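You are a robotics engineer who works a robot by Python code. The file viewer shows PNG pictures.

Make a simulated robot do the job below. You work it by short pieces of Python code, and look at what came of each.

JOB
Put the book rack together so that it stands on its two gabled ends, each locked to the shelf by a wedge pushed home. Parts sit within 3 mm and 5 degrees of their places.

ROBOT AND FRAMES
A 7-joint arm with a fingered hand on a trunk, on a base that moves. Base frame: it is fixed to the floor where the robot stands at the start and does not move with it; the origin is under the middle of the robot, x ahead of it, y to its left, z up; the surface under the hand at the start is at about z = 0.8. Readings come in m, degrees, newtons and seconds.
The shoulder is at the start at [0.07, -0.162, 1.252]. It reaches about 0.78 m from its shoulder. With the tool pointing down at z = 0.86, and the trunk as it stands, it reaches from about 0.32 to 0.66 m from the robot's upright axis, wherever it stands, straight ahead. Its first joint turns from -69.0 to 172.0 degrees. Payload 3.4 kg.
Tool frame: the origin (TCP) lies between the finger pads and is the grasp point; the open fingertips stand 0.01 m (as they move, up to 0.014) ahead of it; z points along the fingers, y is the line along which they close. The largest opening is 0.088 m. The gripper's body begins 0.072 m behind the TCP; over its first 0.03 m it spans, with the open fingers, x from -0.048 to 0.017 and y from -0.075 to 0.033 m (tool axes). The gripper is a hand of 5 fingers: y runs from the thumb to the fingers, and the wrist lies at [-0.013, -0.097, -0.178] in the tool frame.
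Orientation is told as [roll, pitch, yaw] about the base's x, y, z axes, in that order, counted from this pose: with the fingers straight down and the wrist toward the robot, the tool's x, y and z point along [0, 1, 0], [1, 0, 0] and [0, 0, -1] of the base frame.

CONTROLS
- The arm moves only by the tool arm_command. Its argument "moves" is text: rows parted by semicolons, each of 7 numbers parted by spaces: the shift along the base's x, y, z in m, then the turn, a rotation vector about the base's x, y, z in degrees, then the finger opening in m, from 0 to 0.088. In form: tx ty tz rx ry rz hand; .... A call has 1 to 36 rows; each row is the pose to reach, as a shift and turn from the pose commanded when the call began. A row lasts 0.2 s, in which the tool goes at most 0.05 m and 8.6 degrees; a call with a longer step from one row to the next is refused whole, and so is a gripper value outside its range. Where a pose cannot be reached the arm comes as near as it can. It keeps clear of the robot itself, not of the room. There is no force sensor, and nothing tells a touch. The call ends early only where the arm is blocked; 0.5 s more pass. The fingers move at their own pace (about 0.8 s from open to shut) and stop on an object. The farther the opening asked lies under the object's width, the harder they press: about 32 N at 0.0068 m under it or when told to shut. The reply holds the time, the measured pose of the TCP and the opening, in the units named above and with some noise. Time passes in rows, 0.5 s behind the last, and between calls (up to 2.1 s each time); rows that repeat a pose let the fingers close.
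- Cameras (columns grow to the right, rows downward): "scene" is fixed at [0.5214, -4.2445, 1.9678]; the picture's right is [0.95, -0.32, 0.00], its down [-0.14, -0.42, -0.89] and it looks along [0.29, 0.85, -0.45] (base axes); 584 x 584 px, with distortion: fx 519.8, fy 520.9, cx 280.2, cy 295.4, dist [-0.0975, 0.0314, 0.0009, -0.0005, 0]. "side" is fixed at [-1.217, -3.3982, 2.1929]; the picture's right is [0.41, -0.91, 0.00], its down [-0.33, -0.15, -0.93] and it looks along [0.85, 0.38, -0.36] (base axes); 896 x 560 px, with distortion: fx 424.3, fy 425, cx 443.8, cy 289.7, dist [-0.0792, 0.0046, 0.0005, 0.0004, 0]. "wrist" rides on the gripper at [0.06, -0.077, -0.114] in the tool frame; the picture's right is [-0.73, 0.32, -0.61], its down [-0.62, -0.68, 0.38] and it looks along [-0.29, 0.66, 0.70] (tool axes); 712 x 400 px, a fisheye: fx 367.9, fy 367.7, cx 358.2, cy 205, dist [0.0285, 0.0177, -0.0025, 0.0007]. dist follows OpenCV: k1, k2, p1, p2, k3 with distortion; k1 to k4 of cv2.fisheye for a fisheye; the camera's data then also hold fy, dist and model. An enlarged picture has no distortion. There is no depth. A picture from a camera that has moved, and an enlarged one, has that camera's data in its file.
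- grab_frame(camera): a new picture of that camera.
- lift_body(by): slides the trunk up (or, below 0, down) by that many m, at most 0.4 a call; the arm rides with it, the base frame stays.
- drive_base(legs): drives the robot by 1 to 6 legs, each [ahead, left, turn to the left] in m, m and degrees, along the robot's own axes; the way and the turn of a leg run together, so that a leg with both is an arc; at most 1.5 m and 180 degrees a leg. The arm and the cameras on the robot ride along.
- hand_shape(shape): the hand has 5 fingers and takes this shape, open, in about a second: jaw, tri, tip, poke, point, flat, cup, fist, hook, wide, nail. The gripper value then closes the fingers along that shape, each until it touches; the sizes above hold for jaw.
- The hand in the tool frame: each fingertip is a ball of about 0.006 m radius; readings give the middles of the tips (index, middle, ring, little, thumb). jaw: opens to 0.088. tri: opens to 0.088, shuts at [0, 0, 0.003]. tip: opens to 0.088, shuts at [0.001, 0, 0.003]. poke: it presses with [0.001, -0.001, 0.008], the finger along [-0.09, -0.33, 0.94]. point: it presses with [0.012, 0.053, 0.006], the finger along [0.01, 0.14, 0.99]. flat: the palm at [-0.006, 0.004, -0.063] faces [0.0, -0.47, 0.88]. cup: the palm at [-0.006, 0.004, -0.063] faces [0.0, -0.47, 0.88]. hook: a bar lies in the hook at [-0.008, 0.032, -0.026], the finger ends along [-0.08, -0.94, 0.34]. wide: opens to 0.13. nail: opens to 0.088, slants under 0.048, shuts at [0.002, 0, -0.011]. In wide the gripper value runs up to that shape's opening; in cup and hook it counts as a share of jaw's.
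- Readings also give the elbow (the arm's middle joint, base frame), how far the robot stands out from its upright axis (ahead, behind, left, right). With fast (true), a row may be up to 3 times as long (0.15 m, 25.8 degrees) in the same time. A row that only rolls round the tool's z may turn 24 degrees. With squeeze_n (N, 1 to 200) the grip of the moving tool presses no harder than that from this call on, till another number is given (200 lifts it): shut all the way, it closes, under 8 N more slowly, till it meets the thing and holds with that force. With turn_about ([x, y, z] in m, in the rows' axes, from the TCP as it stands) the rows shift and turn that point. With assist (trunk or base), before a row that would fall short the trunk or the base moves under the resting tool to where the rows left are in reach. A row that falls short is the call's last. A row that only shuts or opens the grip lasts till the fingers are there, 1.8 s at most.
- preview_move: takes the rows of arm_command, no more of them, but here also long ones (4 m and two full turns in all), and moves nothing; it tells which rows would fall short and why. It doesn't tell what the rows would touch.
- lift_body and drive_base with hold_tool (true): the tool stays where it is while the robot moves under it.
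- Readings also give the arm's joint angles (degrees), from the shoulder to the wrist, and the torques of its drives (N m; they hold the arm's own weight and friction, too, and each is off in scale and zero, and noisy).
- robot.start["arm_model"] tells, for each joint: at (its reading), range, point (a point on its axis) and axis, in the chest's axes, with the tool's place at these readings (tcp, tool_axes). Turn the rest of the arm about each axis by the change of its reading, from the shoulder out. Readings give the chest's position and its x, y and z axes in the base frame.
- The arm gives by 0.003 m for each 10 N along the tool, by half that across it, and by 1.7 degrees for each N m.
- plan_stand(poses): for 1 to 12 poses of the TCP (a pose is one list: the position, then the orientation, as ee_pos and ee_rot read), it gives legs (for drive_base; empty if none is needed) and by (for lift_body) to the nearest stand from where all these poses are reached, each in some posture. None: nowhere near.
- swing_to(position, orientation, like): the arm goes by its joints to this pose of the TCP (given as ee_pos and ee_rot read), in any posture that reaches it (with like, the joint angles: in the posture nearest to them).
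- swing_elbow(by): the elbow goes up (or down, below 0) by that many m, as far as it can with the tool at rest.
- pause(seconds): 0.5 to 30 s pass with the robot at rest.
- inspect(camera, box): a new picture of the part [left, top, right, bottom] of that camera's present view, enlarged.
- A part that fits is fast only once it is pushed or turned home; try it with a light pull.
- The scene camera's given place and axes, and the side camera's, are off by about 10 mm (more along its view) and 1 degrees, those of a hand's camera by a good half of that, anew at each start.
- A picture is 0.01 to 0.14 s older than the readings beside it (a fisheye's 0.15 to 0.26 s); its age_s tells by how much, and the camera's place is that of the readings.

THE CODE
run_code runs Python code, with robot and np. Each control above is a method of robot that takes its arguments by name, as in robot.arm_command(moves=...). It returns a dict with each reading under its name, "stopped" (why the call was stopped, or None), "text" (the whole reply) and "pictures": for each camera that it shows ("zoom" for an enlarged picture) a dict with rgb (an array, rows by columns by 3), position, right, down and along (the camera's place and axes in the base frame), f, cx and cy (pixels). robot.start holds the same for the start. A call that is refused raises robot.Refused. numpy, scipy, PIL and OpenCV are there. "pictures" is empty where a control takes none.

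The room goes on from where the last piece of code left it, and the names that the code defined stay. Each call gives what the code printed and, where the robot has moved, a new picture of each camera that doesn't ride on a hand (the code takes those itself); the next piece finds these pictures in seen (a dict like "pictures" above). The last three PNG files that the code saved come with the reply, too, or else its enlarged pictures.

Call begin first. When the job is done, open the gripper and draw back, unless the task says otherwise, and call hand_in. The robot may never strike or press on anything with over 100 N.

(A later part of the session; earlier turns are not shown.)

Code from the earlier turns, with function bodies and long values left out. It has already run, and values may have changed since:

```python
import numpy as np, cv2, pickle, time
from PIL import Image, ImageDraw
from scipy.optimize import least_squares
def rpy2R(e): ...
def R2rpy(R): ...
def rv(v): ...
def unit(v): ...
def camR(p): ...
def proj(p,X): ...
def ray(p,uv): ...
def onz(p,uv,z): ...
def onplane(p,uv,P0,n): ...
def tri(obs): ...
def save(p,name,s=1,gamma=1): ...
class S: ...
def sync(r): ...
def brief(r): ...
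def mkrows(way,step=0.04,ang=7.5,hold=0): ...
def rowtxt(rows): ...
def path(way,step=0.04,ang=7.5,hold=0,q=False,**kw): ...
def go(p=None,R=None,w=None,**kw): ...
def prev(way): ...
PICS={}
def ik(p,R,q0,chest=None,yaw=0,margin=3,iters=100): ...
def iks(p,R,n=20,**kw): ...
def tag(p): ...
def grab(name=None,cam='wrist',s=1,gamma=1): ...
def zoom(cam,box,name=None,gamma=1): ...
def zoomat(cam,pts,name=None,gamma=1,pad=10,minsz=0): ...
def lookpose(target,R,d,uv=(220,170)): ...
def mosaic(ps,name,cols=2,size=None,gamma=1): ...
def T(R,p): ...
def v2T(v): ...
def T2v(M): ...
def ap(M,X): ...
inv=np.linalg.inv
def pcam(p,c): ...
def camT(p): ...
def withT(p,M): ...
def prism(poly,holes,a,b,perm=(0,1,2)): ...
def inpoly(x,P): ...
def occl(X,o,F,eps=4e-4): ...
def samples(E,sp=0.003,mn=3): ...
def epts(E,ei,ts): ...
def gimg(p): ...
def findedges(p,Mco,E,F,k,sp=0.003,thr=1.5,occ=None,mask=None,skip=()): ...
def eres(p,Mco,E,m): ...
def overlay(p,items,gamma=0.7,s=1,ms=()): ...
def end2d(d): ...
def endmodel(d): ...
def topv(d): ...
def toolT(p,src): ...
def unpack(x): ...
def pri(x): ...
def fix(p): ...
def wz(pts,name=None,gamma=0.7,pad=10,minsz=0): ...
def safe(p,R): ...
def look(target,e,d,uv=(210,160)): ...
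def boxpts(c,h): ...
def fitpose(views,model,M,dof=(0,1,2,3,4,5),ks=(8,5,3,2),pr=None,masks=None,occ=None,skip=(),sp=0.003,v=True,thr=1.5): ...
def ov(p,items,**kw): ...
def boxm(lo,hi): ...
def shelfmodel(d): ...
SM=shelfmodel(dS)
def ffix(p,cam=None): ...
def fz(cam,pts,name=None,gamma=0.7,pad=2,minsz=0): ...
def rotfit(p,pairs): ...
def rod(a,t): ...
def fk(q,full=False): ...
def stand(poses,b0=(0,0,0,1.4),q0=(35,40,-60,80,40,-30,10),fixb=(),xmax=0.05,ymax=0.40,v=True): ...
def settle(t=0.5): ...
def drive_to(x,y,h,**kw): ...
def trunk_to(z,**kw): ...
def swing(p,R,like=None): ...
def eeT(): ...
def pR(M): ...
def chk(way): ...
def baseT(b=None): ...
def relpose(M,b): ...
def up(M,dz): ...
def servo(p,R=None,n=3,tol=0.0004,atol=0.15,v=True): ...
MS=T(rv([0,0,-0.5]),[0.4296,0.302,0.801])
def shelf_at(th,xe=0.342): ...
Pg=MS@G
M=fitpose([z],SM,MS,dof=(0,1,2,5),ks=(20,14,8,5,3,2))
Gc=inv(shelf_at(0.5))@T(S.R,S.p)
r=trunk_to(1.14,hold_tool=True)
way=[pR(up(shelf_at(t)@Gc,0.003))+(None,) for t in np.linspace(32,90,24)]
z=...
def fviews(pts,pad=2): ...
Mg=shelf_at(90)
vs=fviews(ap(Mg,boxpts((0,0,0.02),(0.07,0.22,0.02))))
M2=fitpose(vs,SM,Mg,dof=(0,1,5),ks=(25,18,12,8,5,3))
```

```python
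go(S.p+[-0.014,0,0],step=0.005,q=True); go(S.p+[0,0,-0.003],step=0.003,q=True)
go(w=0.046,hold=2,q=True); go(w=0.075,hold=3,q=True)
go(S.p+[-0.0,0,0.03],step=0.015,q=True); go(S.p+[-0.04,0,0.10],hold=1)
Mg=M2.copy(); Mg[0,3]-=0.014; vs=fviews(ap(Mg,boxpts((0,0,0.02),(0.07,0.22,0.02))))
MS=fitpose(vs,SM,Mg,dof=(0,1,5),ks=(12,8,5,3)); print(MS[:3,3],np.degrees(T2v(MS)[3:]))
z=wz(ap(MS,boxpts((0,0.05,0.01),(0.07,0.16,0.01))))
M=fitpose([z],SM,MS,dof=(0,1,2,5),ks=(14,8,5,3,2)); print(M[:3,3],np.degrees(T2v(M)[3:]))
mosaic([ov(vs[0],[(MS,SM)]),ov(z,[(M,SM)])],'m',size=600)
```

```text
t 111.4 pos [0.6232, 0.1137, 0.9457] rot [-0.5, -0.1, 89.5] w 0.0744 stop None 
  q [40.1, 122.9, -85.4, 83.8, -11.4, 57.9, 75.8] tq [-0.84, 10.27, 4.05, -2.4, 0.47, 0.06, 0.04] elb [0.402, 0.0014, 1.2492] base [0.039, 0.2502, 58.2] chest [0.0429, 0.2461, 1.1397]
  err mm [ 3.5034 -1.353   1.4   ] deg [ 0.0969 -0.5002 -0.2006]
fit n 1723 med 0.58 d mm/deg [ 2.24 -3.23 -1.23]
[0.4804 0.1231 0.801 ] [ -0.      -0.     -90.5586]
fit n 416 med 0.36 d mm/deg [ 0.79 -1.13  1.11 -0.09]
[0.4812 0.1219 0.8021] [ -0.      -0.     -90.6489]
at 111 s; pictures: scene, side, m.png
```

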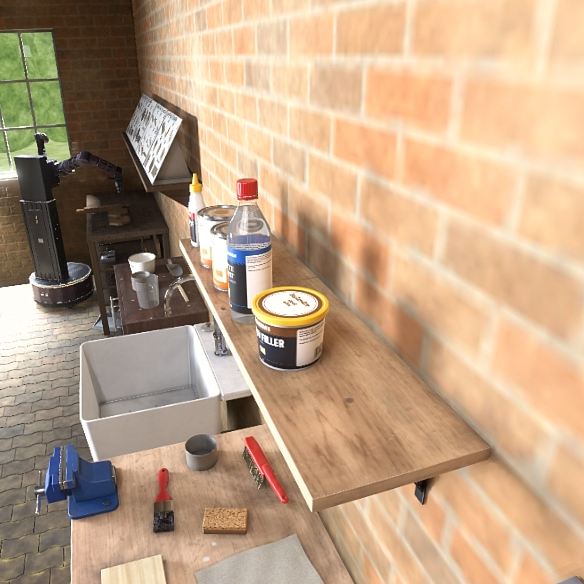

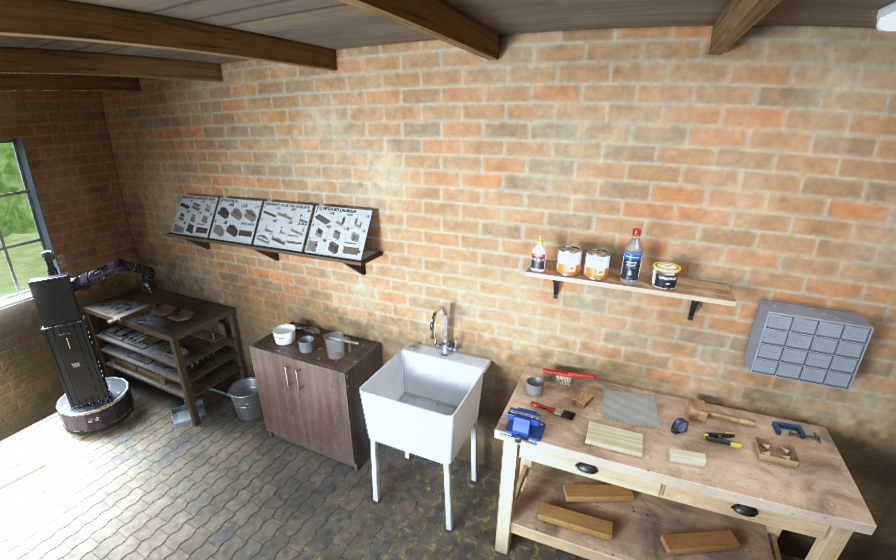

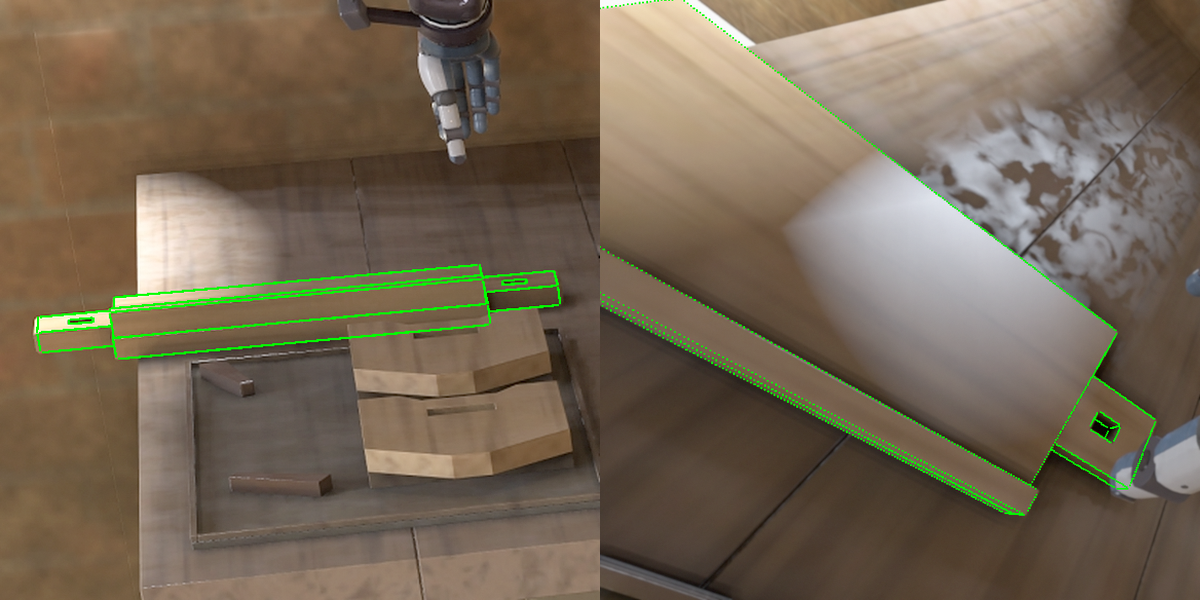

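```python
go(S.p+[-0.08,0.05,0.03],q=True)
trunk_to(1.42); drive_to(0.0,0.05,0)
swing((0.42,-0.15,1.05),rpy2R([0,15,0]),like=[40,45,-65,100,35,-60,50])
go(w=0.088,hold=3,q=True)
W1c=np.array([0.418,-0.079,0.812])
if look(W1c,[14,40,0],0.24): wz(boxpts(W1c,(0.022,0.04,0.006)),'w1c',pad=3)
if look(W1c,[0,10,50],0.24): wz(boxpts(W1c,(0.022,0.04,0.006)),'w1d',pad=3)
if look(W1c,[0,5,-10],0.24): wz(boxpts(W1c,(0.022,0.04,0.006)),'w1e',pad=3)
brief(S.last)
```

```text
t 121.5 pos [0.2063, -0.4224, 1.2537] rot [-0.5, 0.1, 33.3] w 0.0745 stop None 
  q [38.4, 137.0, -81.2, 111.9, -12.9, 44.6, 82.9] tq [-1.81, 9.22, 3.83, -1.97, 0.39, 0.01, -0.02] elb [-0.0415, -0.3534, 1.5833] base [0.001, 0.0422, 1.7] chest [-0.0019, 0.0389, 1.421]
t 124.7 pos [0.4211, -0.1491, 1.0498] rot [0.3, 15.1, 0.0] w 0.0745 stop None 
  q [37.2, 58.1, -61.3, 117.4, 40.4, -73.7, 59.1] tq [7.98, 6.12, 4.58, 2.05, -0.19, 0.16, -0.04] elb [0.2053, -0.3604, 1.2813] base [0.0011, 0.0422, 1.7] chest [-0.0008, 0.04, 1.4204]
t 133.3 pos [0.3544, -0.1517, 0.902] rot [-0.1, 4.8, -10.2] w 0.088 stop None 
  q [-6.5, 40.1, -36.0, 107.0, -1.7, -59.2, 63.0] tq [3.65, 5.72, 2.57, 3.69, -0.23, 0.14, -0.05] elb [0.0763, -0.3022, 1.1733] base [0.001, 0.0422, 1.7] chest [0.0002, 0.0401, 1.42]
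at 133 s; pictures: scene, side, w1c.png, w1d.png, w1e.png
```

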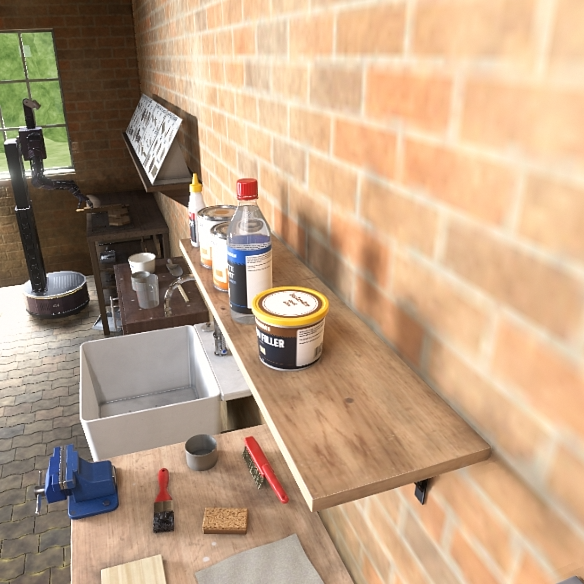

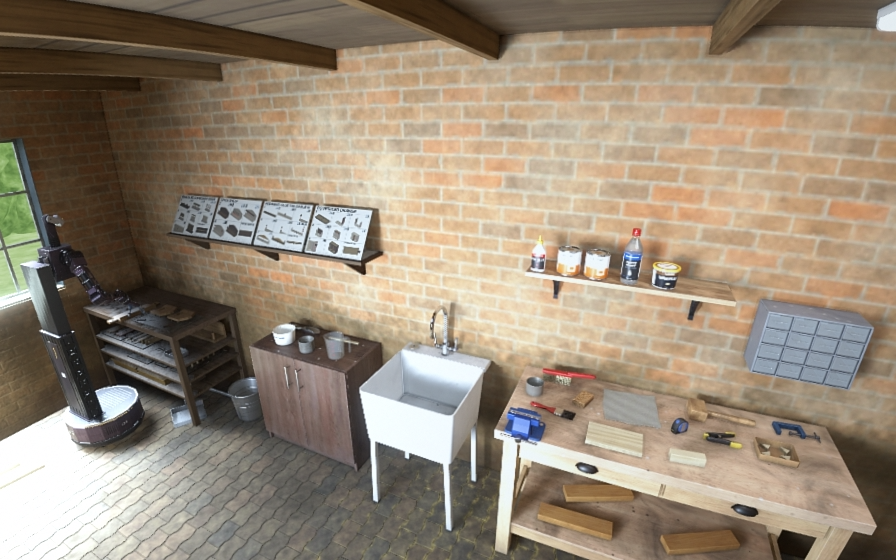

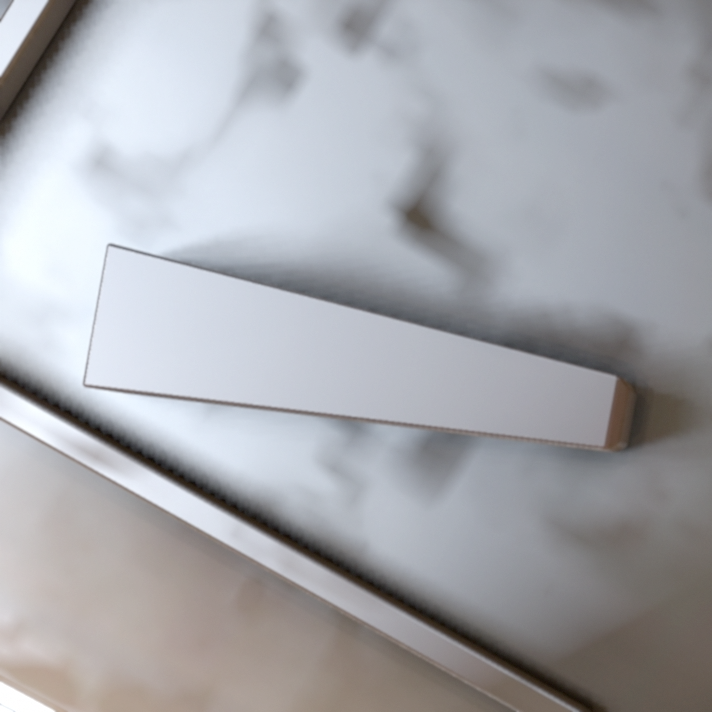

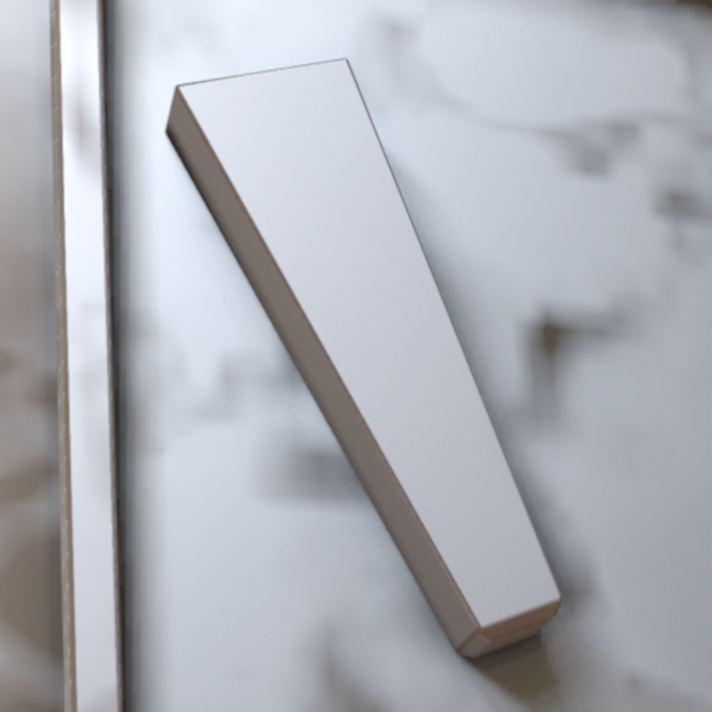

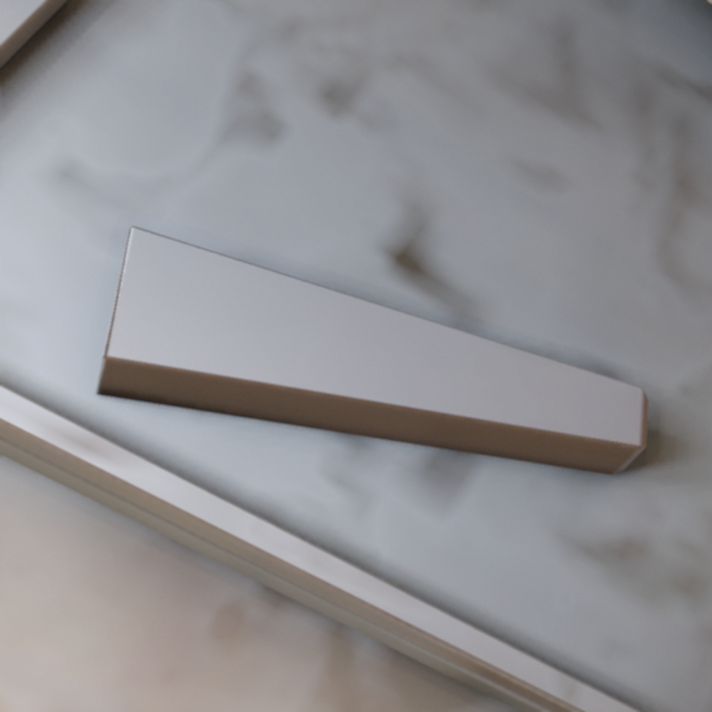

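```python
a,b_,c=PICS['w1c'],PICS['w1d'],PICS['w1e']
P={}
for k,v in dict(A=((108,244),(347,58),(132,227)),B=((84,386),(178,86),(106,357)),C=((606,447),(481,629),(642,444)),D=((617,376),(561,599),(644,390))).items():
    P[k],e=tri(list(zip((a,b_,c),v))); print(k,P[k],np.round(e,1))
print(tri([(b_,(166,132)),(c,(98,393))]))
def ang(v): return np.degrees(np.arctan2(v[1],v[0]))
for p,v in ((a,[(108,244),(84,386),(606,447),(617,376)]),(b_,[(347,58),(178,86),(481,629),(561,599)]),(c,[(132,227),(106,357),(642,444),(644,390)])):
    A,B,C,D=[onz(p,u,0.8175) for u in v]; n=ang(B-A)+90
    print(np.round([np.linalg.norm(A-B)*1000,np.linalg.norm(C-D)*1000,np.linalg.norm((A+B-C-D)/2)*1000,(ang(D-A)-n+180)%360-180,(ang(C-B)-n+180)%360-180],2))
def wedgemodel(d):
    """x: head(0)->tip, y across taper, z across thickness; centred"""
    L,h,t,th,sk=d
    return prism([(0,-h),(L,-t+sk),(L,t+sk),(0,h)],[],-th/2,th/2)
dW=np.array([0.0735,0.01,0.0053,0.012,0])
ax=unit((P['C']+P['D']-P['A']-P['B'])*[1,1,0]); MW1=T(rv([0,0,ang(ax)]),(P['A']+P['B'])/2-[0,0,0.006])
views=[a,b_,c]; Ms=[fitpose([v],wedgemodel(dW),MW1,dof=(0,1,2,5),ks=(14,8,5,3),sp=0.001) for v in views]
x=np.r_[dW,np.concatenate([T2v(M)[[0,1,2,5]] for M in Ms])]
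mk=lambda z: v2T(np.r_[z[:3],0,0,z[3]])
for k in (4,3):
    E,F=wedgemodel(x[:5]); ms=[findedges(v,inv(camT(v))@mk(x[5+4*i:9+4*i]),E,F,k,sp=0.001) for i,v in enumerate(views)]
    def f(x):
        E,_=wedgemodel(x[:5]); Z=x[5:].reshape(3,4); return np.r_[np.concatenate([eres(v,inv(camT(v))@mk(Z[i]),E,ms[i]) for i,v in enumerate(views)]),((Z-Z.mean(0))[:,:3]/0.001).ravel()]
    s=least_squares(f,x,loss='soft_l1',x_scale='jac'); x=s.x; print(x[:5]*1000,np.median(np.abs(s.fun)))
print(x[5:].reshape(3,4))
```

```text
A [ 0.4158 -0.0394  0.8175] [5.6 2.1 7.2]
B [ 0.3966 -0.0467  0.8173] [5.4 0.1 5.8]
C [ 0.427  -0.1139  0.8183] [5.  3.5 5.9]
D [ 0.4368 -0.1101  0.8179] [6.7 5.1 8.8]
(array([ 0.3963, -0.0473,  0.8064]), [2.1767475117150217, 1.9426774091506243])
[20.65 10.73 73.3  -4.13  3.61]
[20.62 10.68 73.66 -4.47  3.25]
[20.4   9.88 73.85 -4.05  4.11]
fit n 292 med 0.61 d mm/deg [ 0.35  1.13 -0.16 -0.07]
fit n 282 med 0.31 d mm/deg [-0.79 -1.28  2.75  0.77]
fit n 305 med 0.36 d mm/deg [-0.79 -0.77  0.67 -0.12]
[73.733  10.0846  5.3129 12.2688  0.217 ] 0.2130578146192486
[73.7129 10.0879  5.3132 12.27    0.1342] 0.21156043747614528
[[ 0.4064 -0.0416  0.8104 -1.2174]
 [ 0.4056 -0.0435  0.8126 -1.2026]
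 [ 0.4059 -0.0437  0.8111 -1.2188]]
at 133 s; pictures: none, as the robot has not moved
```

```python
dW=np.array([0.0737,0.0101,0.0053,0.012,0]); WM=wedgemodel(dW)
MW1=mk(np.array([0.406,-0.0432,0.8114,-1.213]))
ZT=0.801; ZTR=0.8054
def tips(im,p,col=(255,0,0),s=1,r=0.006):
    d=ImageDraw.Draw(im); M=toolT(p,'ee')
    for t in S.last['fingertips']:
        X=ap(M,t); v=unit(X-p['position']); a=unit(np.cross(v,[0.3,0.5,0.8])); b=np.cross(v,a)
        for u,w in proj(p,[X+r*(a*np.cos(k)+b*np.sin(k)) for k in np.linspace(0,6.28,40)])*s: d.point((u,w),fill=col); d.point((u+1,w),fill=col)
    return im
def flippose(MW,roll,h=0.0072):
    c=ap(MW,[0.0378,0,0]); c[2]=ZTR+h; R=rpy2R([roll,0,ang(-MW[:3,0])]); return T(R,c-R@[0.0004,0,0.0025])
Pf=flippose(MW1,-40); print(Pf[:3,3],R2rpy(Pf[:3,:3]))
Rp=rpy2R([38,0,15]); pp=np.array([0.44,-0.15,0.817])
b,Q=stand([pR(Pf),(Pf[:3,3]+[0,-0.03,0.04],rpy2R([0,0,62])),(pp,Rp)],b0=(0.0,0.042,1.7,1.42),fixb=(0,1,2))
b,Q=stand([pR(Pf),(Pf[:3,3]+[0,-0.03,0.04],rpy2R([0,0,62])),(pp,Rp)],b0=(0.0,0.042,1.7,1.42))
go(S.p+[0.02,0,0.05],q=True); r=robot.hand_shape(shape='tip'); S.w=0.088; S.last=r
chk([pR(up(Pf,0.08)),pR(Pf),(Pf[:3,3]+[0,-0.03,0.04],rpy2R([0,0,62])),(pp,Rp)])
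```

```text
[ 0.418  -0.0791  0.8148] [-40.       0.     110.5002]
base [0.    0.042 1.7   1.151] cost 7.94 margin [ 75.  74.   5.  26.  44.  49. 132.]
[[  95.   59. -142.  117.   51.    5.  -40.]
 [  87.   67. -113.  118.   84.  -32.  -11.]
 [  54.   73.  -88.  103.  120.  -18.   -7.]]
base [-0.155 -0.437 79.794  1.324] cost 1.5 margin [ 57.  67. 107.  52.  89.  53. 141.]
[[ 11.  53. -40.  54.  30.   2. -15.]
 [  4.  58. -21.  66.  57. -28.  12.]
 [ -9.  44.   0.  55.  75.  -7.  31.]]
would fall short: row 4 (row 4: the arm is stretched; short by 0.009 m and 7.0 degrees; the last pose is in reach with the trunk moved by -0.1 m; with assist the robot looks for a place from which the rows are in reach)
at 136 s; pictures: scene, side
```

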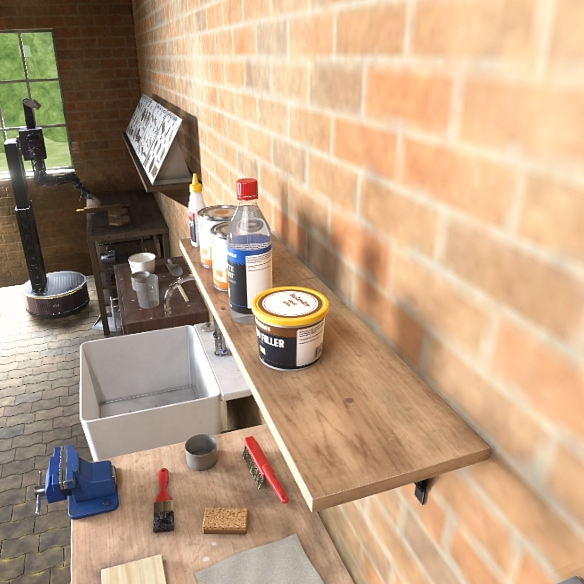

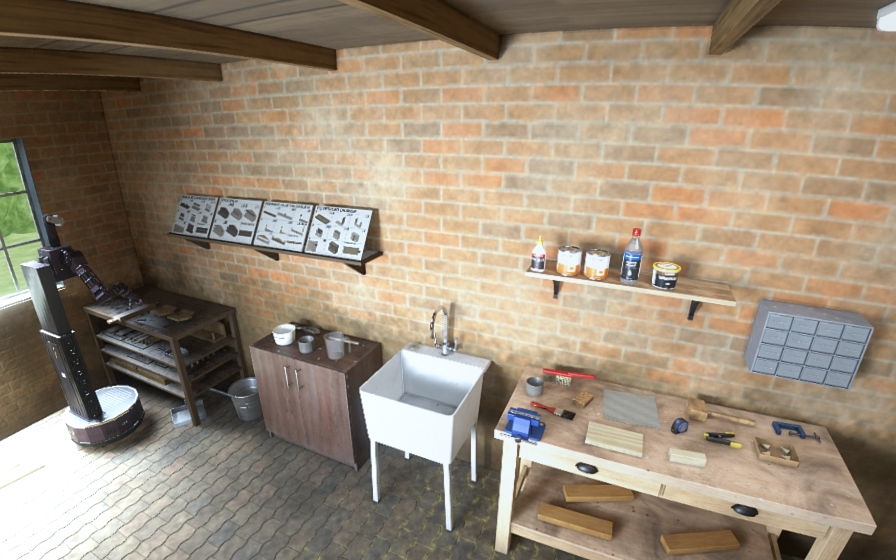

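```python
go((0.42,-0.16,1.08),rpy2R([-10,0,20]),q=True)
drive_to(-0.11,-0.40,70); trunk_to(1.33); brief(S.last)
way=[pR(up(Pf,0.08)),pR(Pf),(Pf[:3,3]+[0,-0.03,0.04],rpy2R([0,0,62])),(pp,Rp)]
if chk(way):
    go(*pR(up(Pf,0.08)),0.088,hold=2)
    go(*pR(up(Pf,0.035)),0.088,hold=2,step=0.02); print(S.last['fingertips'])
    z=wz(np.r_[ap(MW1,boxpts((0.038,0,0),(0.045,0.012,0.008))),ap(eeT(),[[0,0.055,0],[0,-0.055,0]])])
    M=fitpose([z],WM,MW1,dof=(0,1,2,5),ks=(12,8,5,3),sp=0.001)
    tips(ov(z,[(M,WM)]),z).save('m.png')
```

```text
t 143.5 pos [0.2351, -0.061, 1.0804] rot [-10.1, -0.2, 89.1] w 0.0862 stop None 
  q [13.2, 58.8, -36.6, 129.2, 24.7, -68.7, 34.5] tq [5.82, 6.55, 4.23, 2.46, -0.33, 0.27, -0.02] elb [0.3316, -0.3892, 1.2565] base [-0.1061, -0.3777, 70.9] chest [-0.1003, -0.3805, 1.4199]
t 145.7 pos [0.2355, -0.06, 0.9905] rot [-10.2, -0.2, 89.1] w 0.0862 stop None 
  q [13.1, 58.7, -36.6, 128.9, 24.7, -68.4, 34.4] tq [5.61, 6.56, 4.28, 2.3, -0.28, 0.24, 0.01] elb [0.3303, -0.3917, 1.1669] base [-0.1061, -0.3777, 70.9] chest [-0.1021, -0.3811, 1.3317]
every row is in reach
t 147.8 pos [0.4183, -0.0813, 0.8935] rot [-40.2, 0.2, 110.5] w 0.0857 stop None 
  q [1.7, 63.8, -36.9, 92.9, -2.3, -20.3, 17.4] tq [5.27, 9.35, 4.59, 1.73, -0.17, 0.06, 0.0] elb [0.3377, -0.4278, 1.1819] base [-0.1061, -0.3777, 70.9] chest [-0.1017, -0.3808, 1.3312]
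  err mm [ 0.2802 -2.2384 -1.2722] deg [-0.1173 -0.2574  0.0001]
t 149.0 pos [0.4176, -0.081, 0.8505] rot [-40.2, 0.2, 110.4] w 0.0857 stop None 
  q [1.7, 56.1, -35.8, 83.3, -7.2, -15.2, 16.1] tq [4.94, 10.1, 3.85, 2.31, -0.06, 0.07, 0.01] elb [0.3152, -0.4167, 1.1472] base [-0.1061, -0.3777, 70.9] chest [-0.1018, -0.3808, 1.3312]
  err mm [-0.4198 -1.9384  0.7278] deg [-0.1175 -0.2573 -0.0999]
[[0.0006, 0.0471, 0.0021], [-0.0079, -0.0032, -0.04], [-0.0216, -0.006, -0.0456], [-0.0315, -0.0069, -0.0524], [-0.0008, -0.0494, 0.0014]]
fit n 273 med 0.3 d mm/deg [-0.05  0.13  1.82 -0.75]
at 149 s; pictures: scene, side, m.png
```

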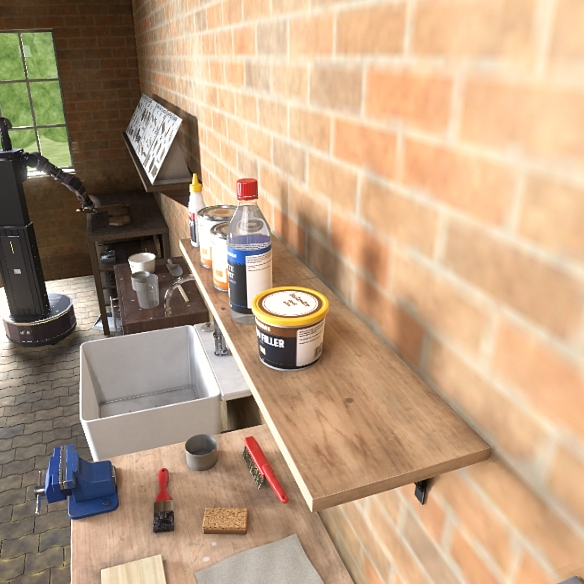

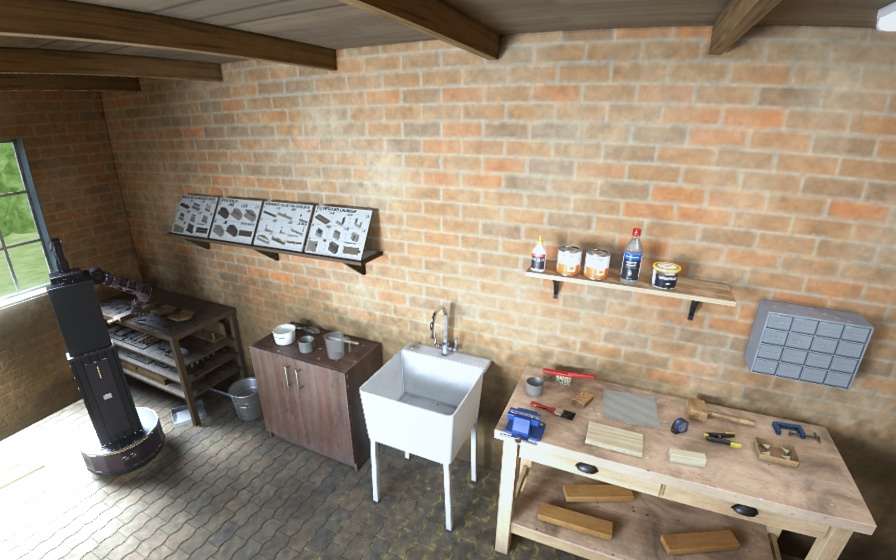

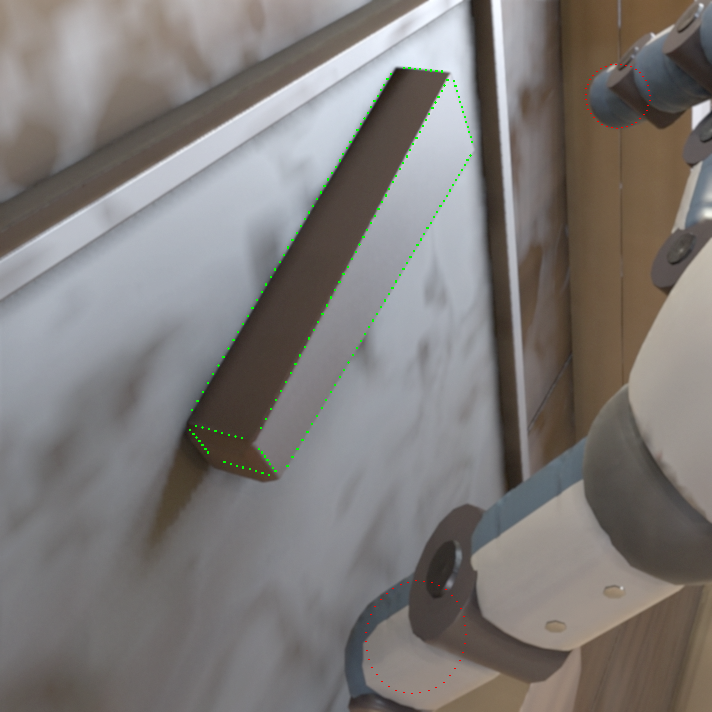

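```python
def flippose(MW,roll,h=0.0018):
    c=ap(MW,[0.0378,0,0]); c[2]+=h; R=rpy2R([roll,0,ang(-MW[:3,0])]); return T(R,c-R@[0.0,-0.001,0.0022])
MW1=M.copy(); MW1[:3,:3]=rv([0,0,0.4])@MW1[:3,:3]
Pf=flippose(MW1,-40)
go(*pR(up(Pf,0.012)),step=0.01,hold=1,q=True); servo(*pR(up(Pf,0.012)))
go(S.p-[0,0,0.010],step=0.005,hold=1,q=True); servo(*pR(up(Pf,0.002)))
def wview(MW,extra=((0,0.055,0),(0,-0.055,0))): return wz(np.r_[ap(MW,boxpts((0.038,0,0),(0.045,0.012,0.008))),ap(eeT(),extra)])
z=wview(MW1); M=fitpose([z],WM,MW1,dof=(0,1,2),ks=(8,5,3),sp=0.001)
print('tips in wedge frame',ap(inv(M)@eeT(),np.array(S.last['fingertips'])[[0,4]])*1000)
s=fz('scene',boxpts(S.p,(0.13,0.05,0.06)))
mosaic([tips(ov(z,[(M,WM)]),z),ov(s,[(M,WM)])],'m')
```

```text
servo err mm [-0.9 -0.9 -0.2] deg [ 0.03 -0.09  0.25] cmd-meas [-0.3  1.5  0. ]
servo err mm [ 1.  -0.3  0.1] deg [-0.03  0.09 -0.25] cmd-meas [-0.7  1.4 -0.3]
fit n 244 med 0.71 d mm/deg [-0.67 -0.2  -0.87]
tips in wedge frame [[-9.6248  1.2182  4.4469]
 [86.877   1.4209  5.882 ]]
at 155 s; pictures: scene, side, m.png
```

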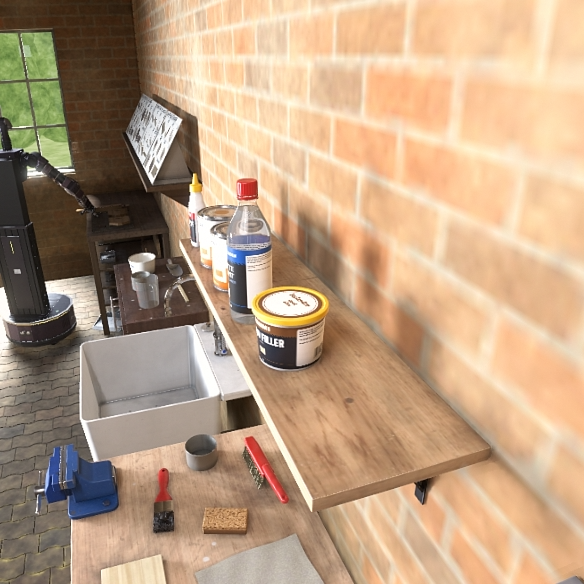

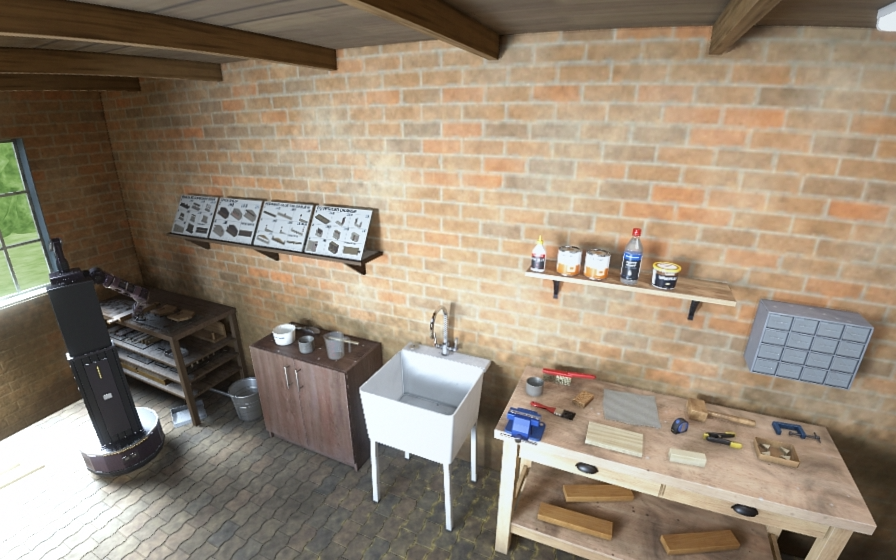

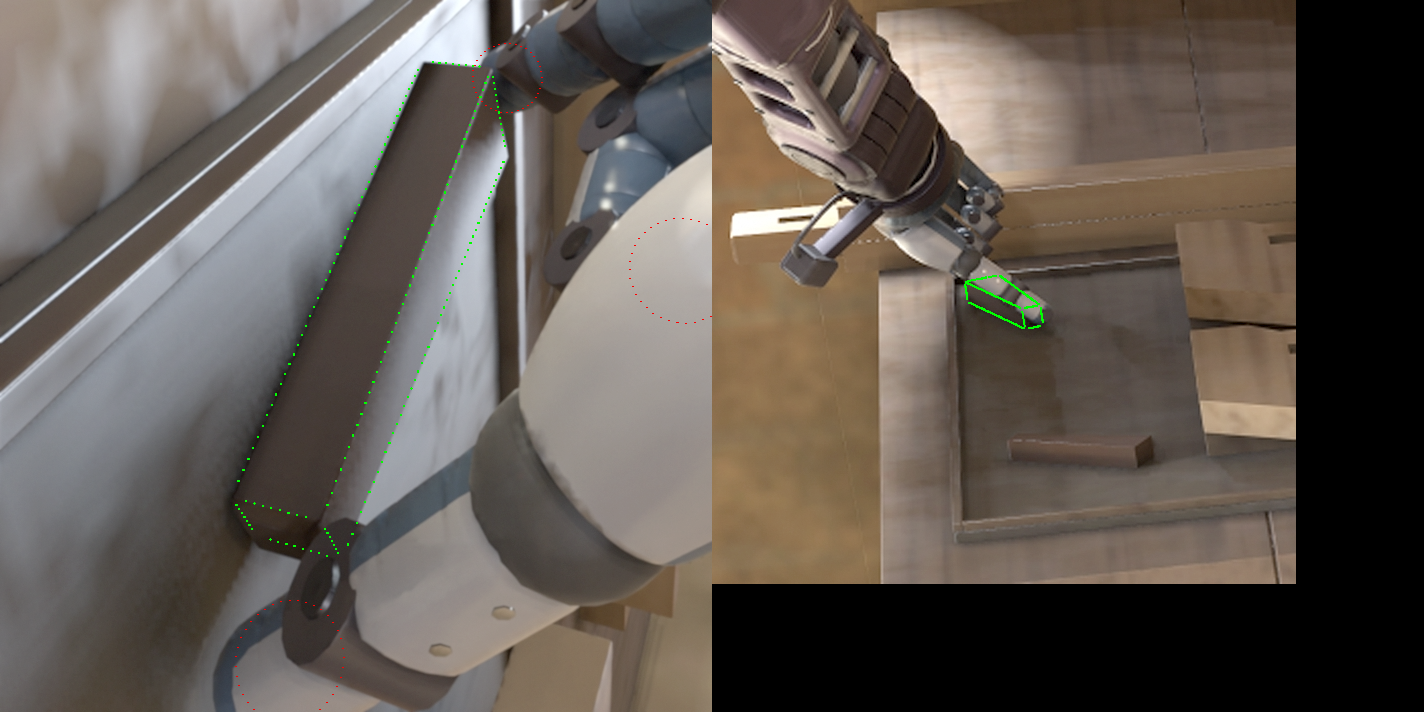

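```python
go(S.p+M[:3,:3]@[-0.0005,-0.0011,0]+[0,0,-0.003],step=0.002,hold=1)
z=wview(MW1); M=fitpose([z],WM,M,dof=(0,1,2),ks=(8,5,3),sp=0.001)
print('tips in wedge frame',ap(inv(M)@eeT(),np.array(S.last['fingertips'])[[0,4]])*1000)
r=go(w=0.06,hold=6,squeeze_n=5); print(r['fingertips'])
z1=wview(MW1); M1=fitpose([z1],WM,M,ks=(12,8,5,3),sp=0.001)
print('tips in wedge frame',ap(inv(M1)@eeT(),np.array(S.last['fingertips'])[[0,4]])*1000)
mosaic([tips(ov(z,[(M,WM)]),z),tips(ov(z1,[(M1,WM)]),z1)],'m')
```

```text
t 155.9 pos [0.4175, -0.0785, 0.8155] rot [-39.9, 0.0, 109.9] w 0.0857 stop None 
  q [2.9, 49.4, -34.5, 74.1, -10.5, -10.5, 14.6] tq [5.43, 8.27, 3.92, 1.52, -0.13, 0.21, 0.0] elb [0.2949, -0.4053, 1.1189] base [-0.1061, -0.3777, 70.9] chest [-0.1019, -0.3807, 1.3312]
  err mm [ 1.1307 -1.5628  0.03  ] deg [-0.094  -0.0342 -0.2551]
fit n 230 med 1.12 d mm/deg [ 0.92  0.8  -1.22]
tips in wedge frame [[-9.3688 -0.7054  2.3633]
 [87.133  -0.5027  3.7983]]
t 158.0 pos [0.4175, -0.0785, 0.8157] rot [-39.9, 0.0, 109.9] w 0.0743 stop None 
  q [2.9, 49.4, -34.4, 74.1, -10.5, -10.5, 14.6] tq [4.99, 8.69, 3.4, 1.88, -0.05, 0.07, 0.0] elb [0.2914, -0.4063, 1.1192] base [-0.1061, -0.3777, 70.9] chest [-0.102, -0.3808, 1.3312]
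  err mm [ 1.1307 -1.5628  0.23  ] deg [-0.094  -0.0342 -0.2551]
[[0.0001, 0.0404, 0.0046], [-0.0078, -0.0021, -0.0481], [-0.0207, -0.004, -0.0532], [-0.0308, -0.0058, -0.0581], [0.0007, -0.043, 0.0036]]
fit n 240 med 0.39 d mm/deg [ 0.68 -1.37  1.4  -0.08 -0.02 -0.59]
tips in wedge frame [[-4.1943  1.0442 -0.4254]
 [79.2112  0.4375 -0.1665]]
at 158 s; pictures: scene, side, m.png
```

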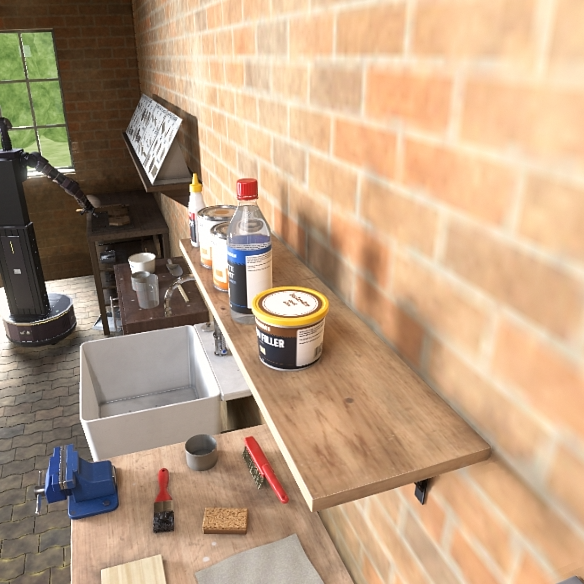

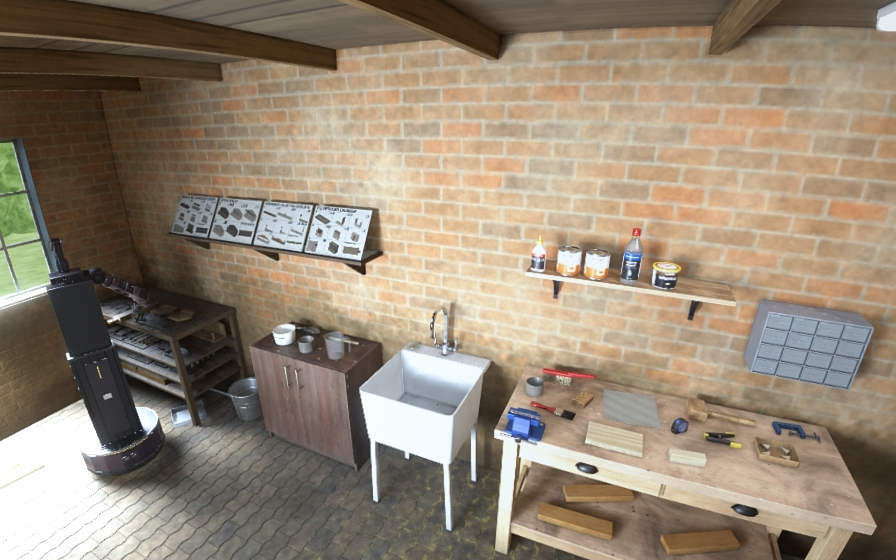

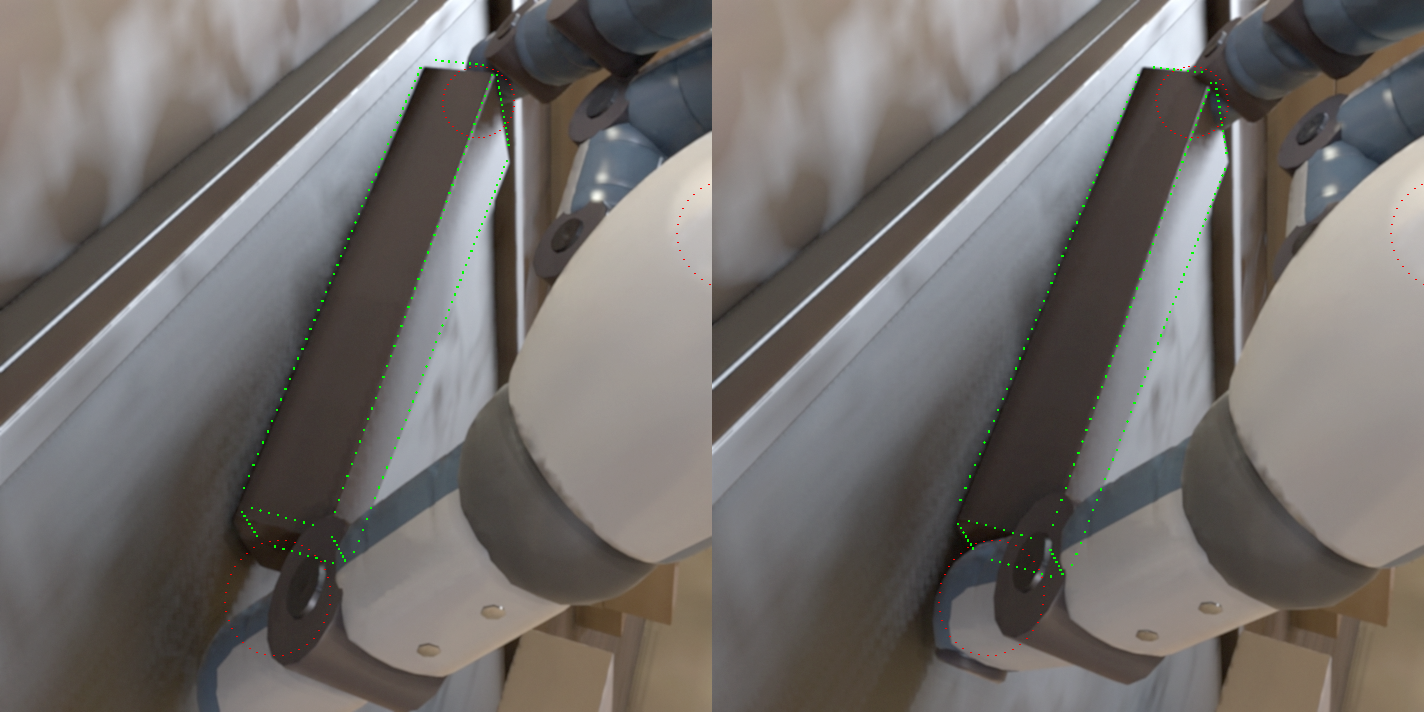

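```python
GW=inv(eeT())@M1
go(S.p+[0,0,0.016],step=0.006,q=True,hold=1); print(S.last['width'])
path([((0.425,-0.10,0.85),rpy2R([0,0,62]),None),((0.44,-0.15,0.84),rpy2R([38,0,15]),None)],step=0.02,ang=6,hold=2)
Mw=eeT()@GW; z=wview(Mw); M2=fitpose([z],WM,Mw,ks=(12,8,5,3),sp=0.001); print(M2, S.last['fingertips'])
s=fz('side',boxpts(S.p,(0.08,0.05,0.05))); s2=fz('scene',boxpts(S.p,(0.08,0.05,0.05)))
mosaic([tips(ov(z,[(M2,WM)]),z),ov(s,[(M2,WM)]),ov(s2,[(M2,WM)])],'m',cols=3,size=560)
```

```text
0.0743
t 164.4 pos [0.44, -0.1516, 0.8399] rot [37.6, 0.0, 14.9] w 0.0745 stop None 
  q [-19.5, 39.1, 5.5, 80.2, 26.2, -16.6, 71.5] tq [2.61, 8.13, 3.51, 3.25, -0.09, 0.44, 0.0] elb [0.2386, -0.4806, 1.0964] base [-0.1061, -0.3777, 70.9] chest [-0.1006, -0.3813, 1.3302]
  err mm [ 0.  -1.6 -0.1] deg [-0.3865 -0.1032 -0.1   ]
fit n 249 med 0.25 d mm/deg [ 2.49  1.63 -2.02 -1.16 -5.7  -0.16]
[[-0.9631  0.1458  0.2261  0.4768]
 [-0.2554 -0.2303 -0.939  -0.1381]
 [-0.0848 -0.9621  0.2591  0.8354]
 [ 0.      0.      0.      1.    ]] [[0.0001, 0.0404, 0.0046], [-0.0078, -0.0021, -0.0481], [-0.0206, -0.0042, -0.0537], [-0.0307, -0.0051, -0.0567], [-0.0001, -0.0417, 0.003]]
at 164 s; pictures: scene, side, m.png
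```

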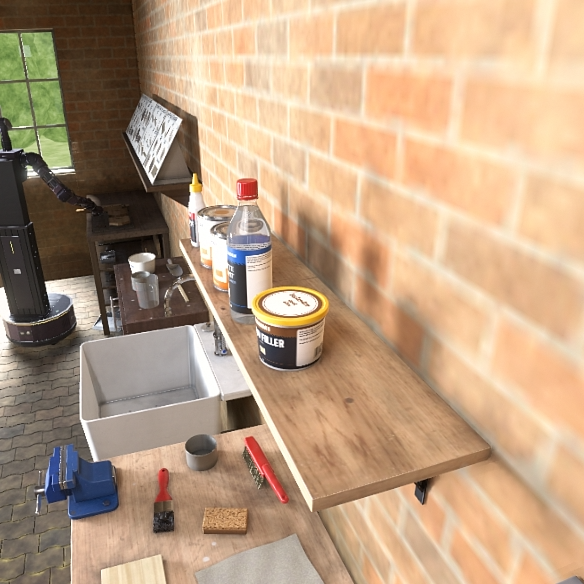

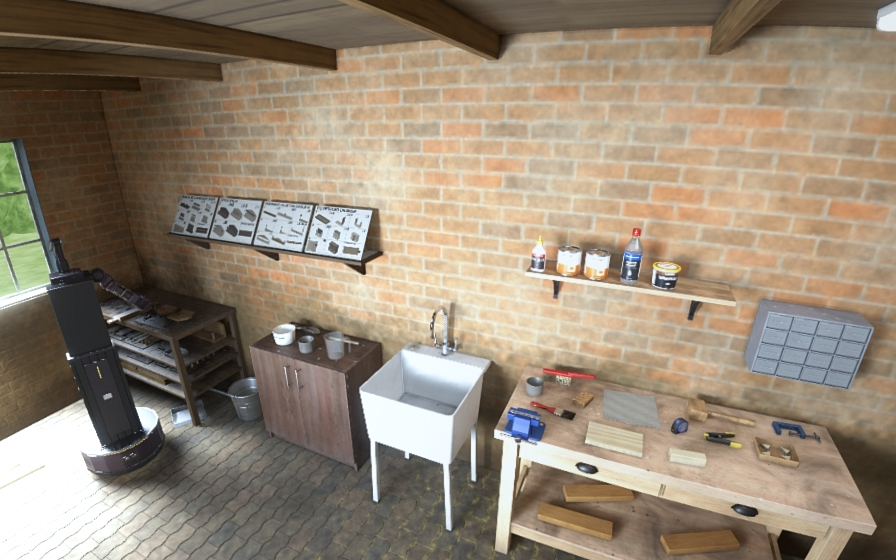

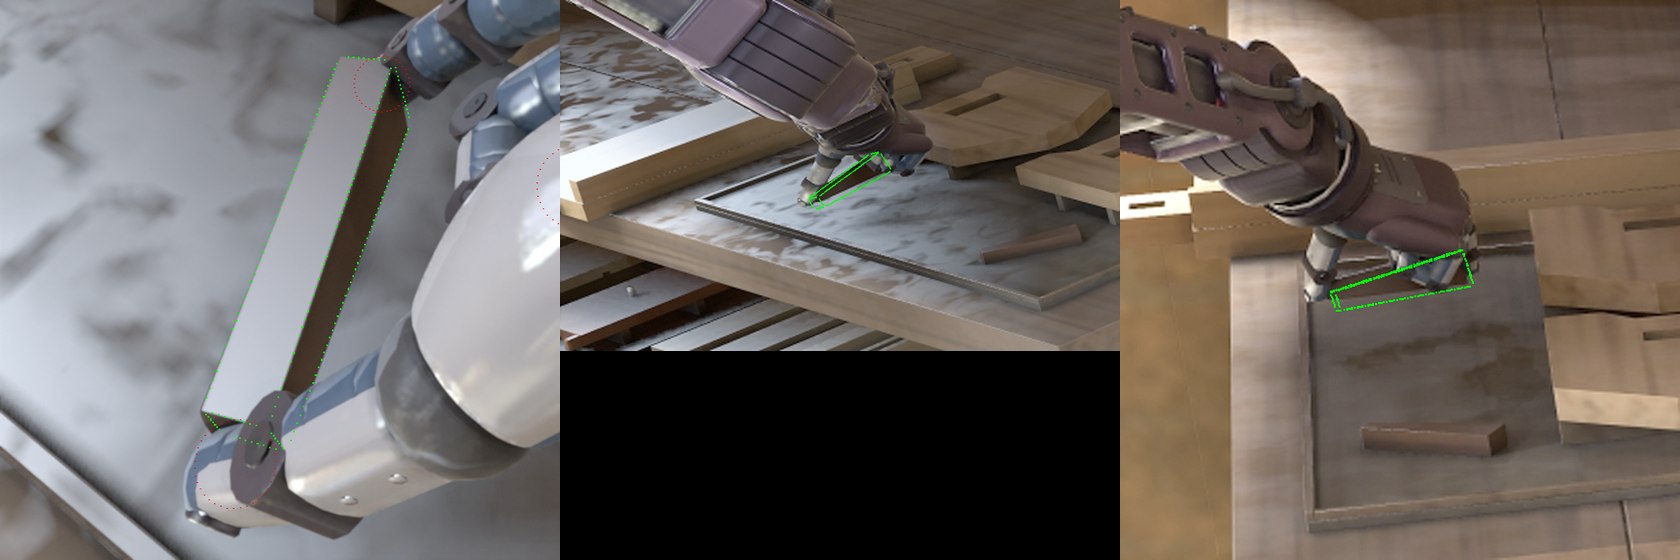

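```python
Rp=rpy2R([40,-2,15])
go((0.442,-0.15,0.826),Rp,step=0.007,hold=1,q=True); servo((0.442,-0.15,0.826),Rp,n=2)
go(S.p-[0,0,0.0072],step=0.003,hold=1)
go(w=0.072,hold=2,q=True); go(w=0.080,hold=3,q=True); go(w=0.088,hold=3,q=True); print(S.last['width'])
go(S.p+[0,0,0.035],step=0.01,hold=1)
h11=r'''
def wedge_side(x,y,yaw,z0=None):
    """wedge lying on its narrow side; head centre at x,y; yaw = direction head->tip; wedge +y is up"""
    R=rv([0,0,yaw])@rv([0,3.73,0])@rv([90,0,0]); return T(R,[x,y,(ZTR if z0 is None else z0)+0.0101])
'''
exec(h11); open('h11.py','w').write(h11)
Mg=wedge_side(0.478,-0.139,195); z=wview(Mg); M=fitpose([z],WM,Mg,dof=(0,1,5),ks=(25,16,12,8,5,3),sp=0.001); MW1=fitpose([z],WM,M,dof=(0,1,2,5),ks=(5,3),sp=0.001); print(MW1)
s=fz('side',boxpts((0.44,-0.15,0.82),(0.06,0.04,0.03)))
mosaic([tips(ov(z,[(MW1,WM)]),z),ov(s,[(MW1,WM)])],'m')
```

```text
servo err mm [ 1.3 -0.1  1.2] deg [-0.27  0.24  0.39] cmd-meas [ 0.2  1.7 -0.5]
t 167.4 pos [0.4426, -0.1486, 0.8201] rot [39.8, -1.7, 15.4] w 0.0747 stop None 
  q [-16.3, 38.7, 1.2, 72.2, 27.7, -7.8, 70.2] tq [2.63, 8.56, 3.21, 2.41, -0.04, 0.6, -0.05] elb [0.2412, -0.4688, 1.0926] base [-0.1061, -0.3777, 70.9] chest [-0.1005, -0.3813, 1.3302]
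  err mm [-0.9 -0.2  0.6] deg [-0.3425  0.1128  0.0909]
0.0861
t 172.3 pos [0.4421, -0.1493, 0.8566] rot [39.8, -1.8, 15.4] w 0.0859 stop None 
  q [-21.2, 39.5, 7.3, 82.5, 26.9, -15.1, 71.3] tq [1.59, 9.28, 3.54, 2.85, 0.08, 0.61, -0.01] elb [0.2405, -0.4866, 1.0984] base [-0.1061, -0.3777, 70.9] chest [-0.1008, -0.3815, 1.3302]
  err mm [-1.4 -0.9  2.1] deg [-0.316   0.0164  0.0907]
fit n 181 med 0.78 d mm/deg [-1.47  1.21  0.45]
fit n 192 med 0.45 d mm/deg [-0.39 -0.52  1.99 -0.01]
[[-0.9619 -0.0627 -0.2662  0.4761]
 [-0.2656 -0.0173  0.9639 -0.1383]
 [-0.0651  0.9979  0.      0.8175]
 [ 0.      0.      0.      1.    ]]
at 172 s; pictures: scene, side, m.png
```

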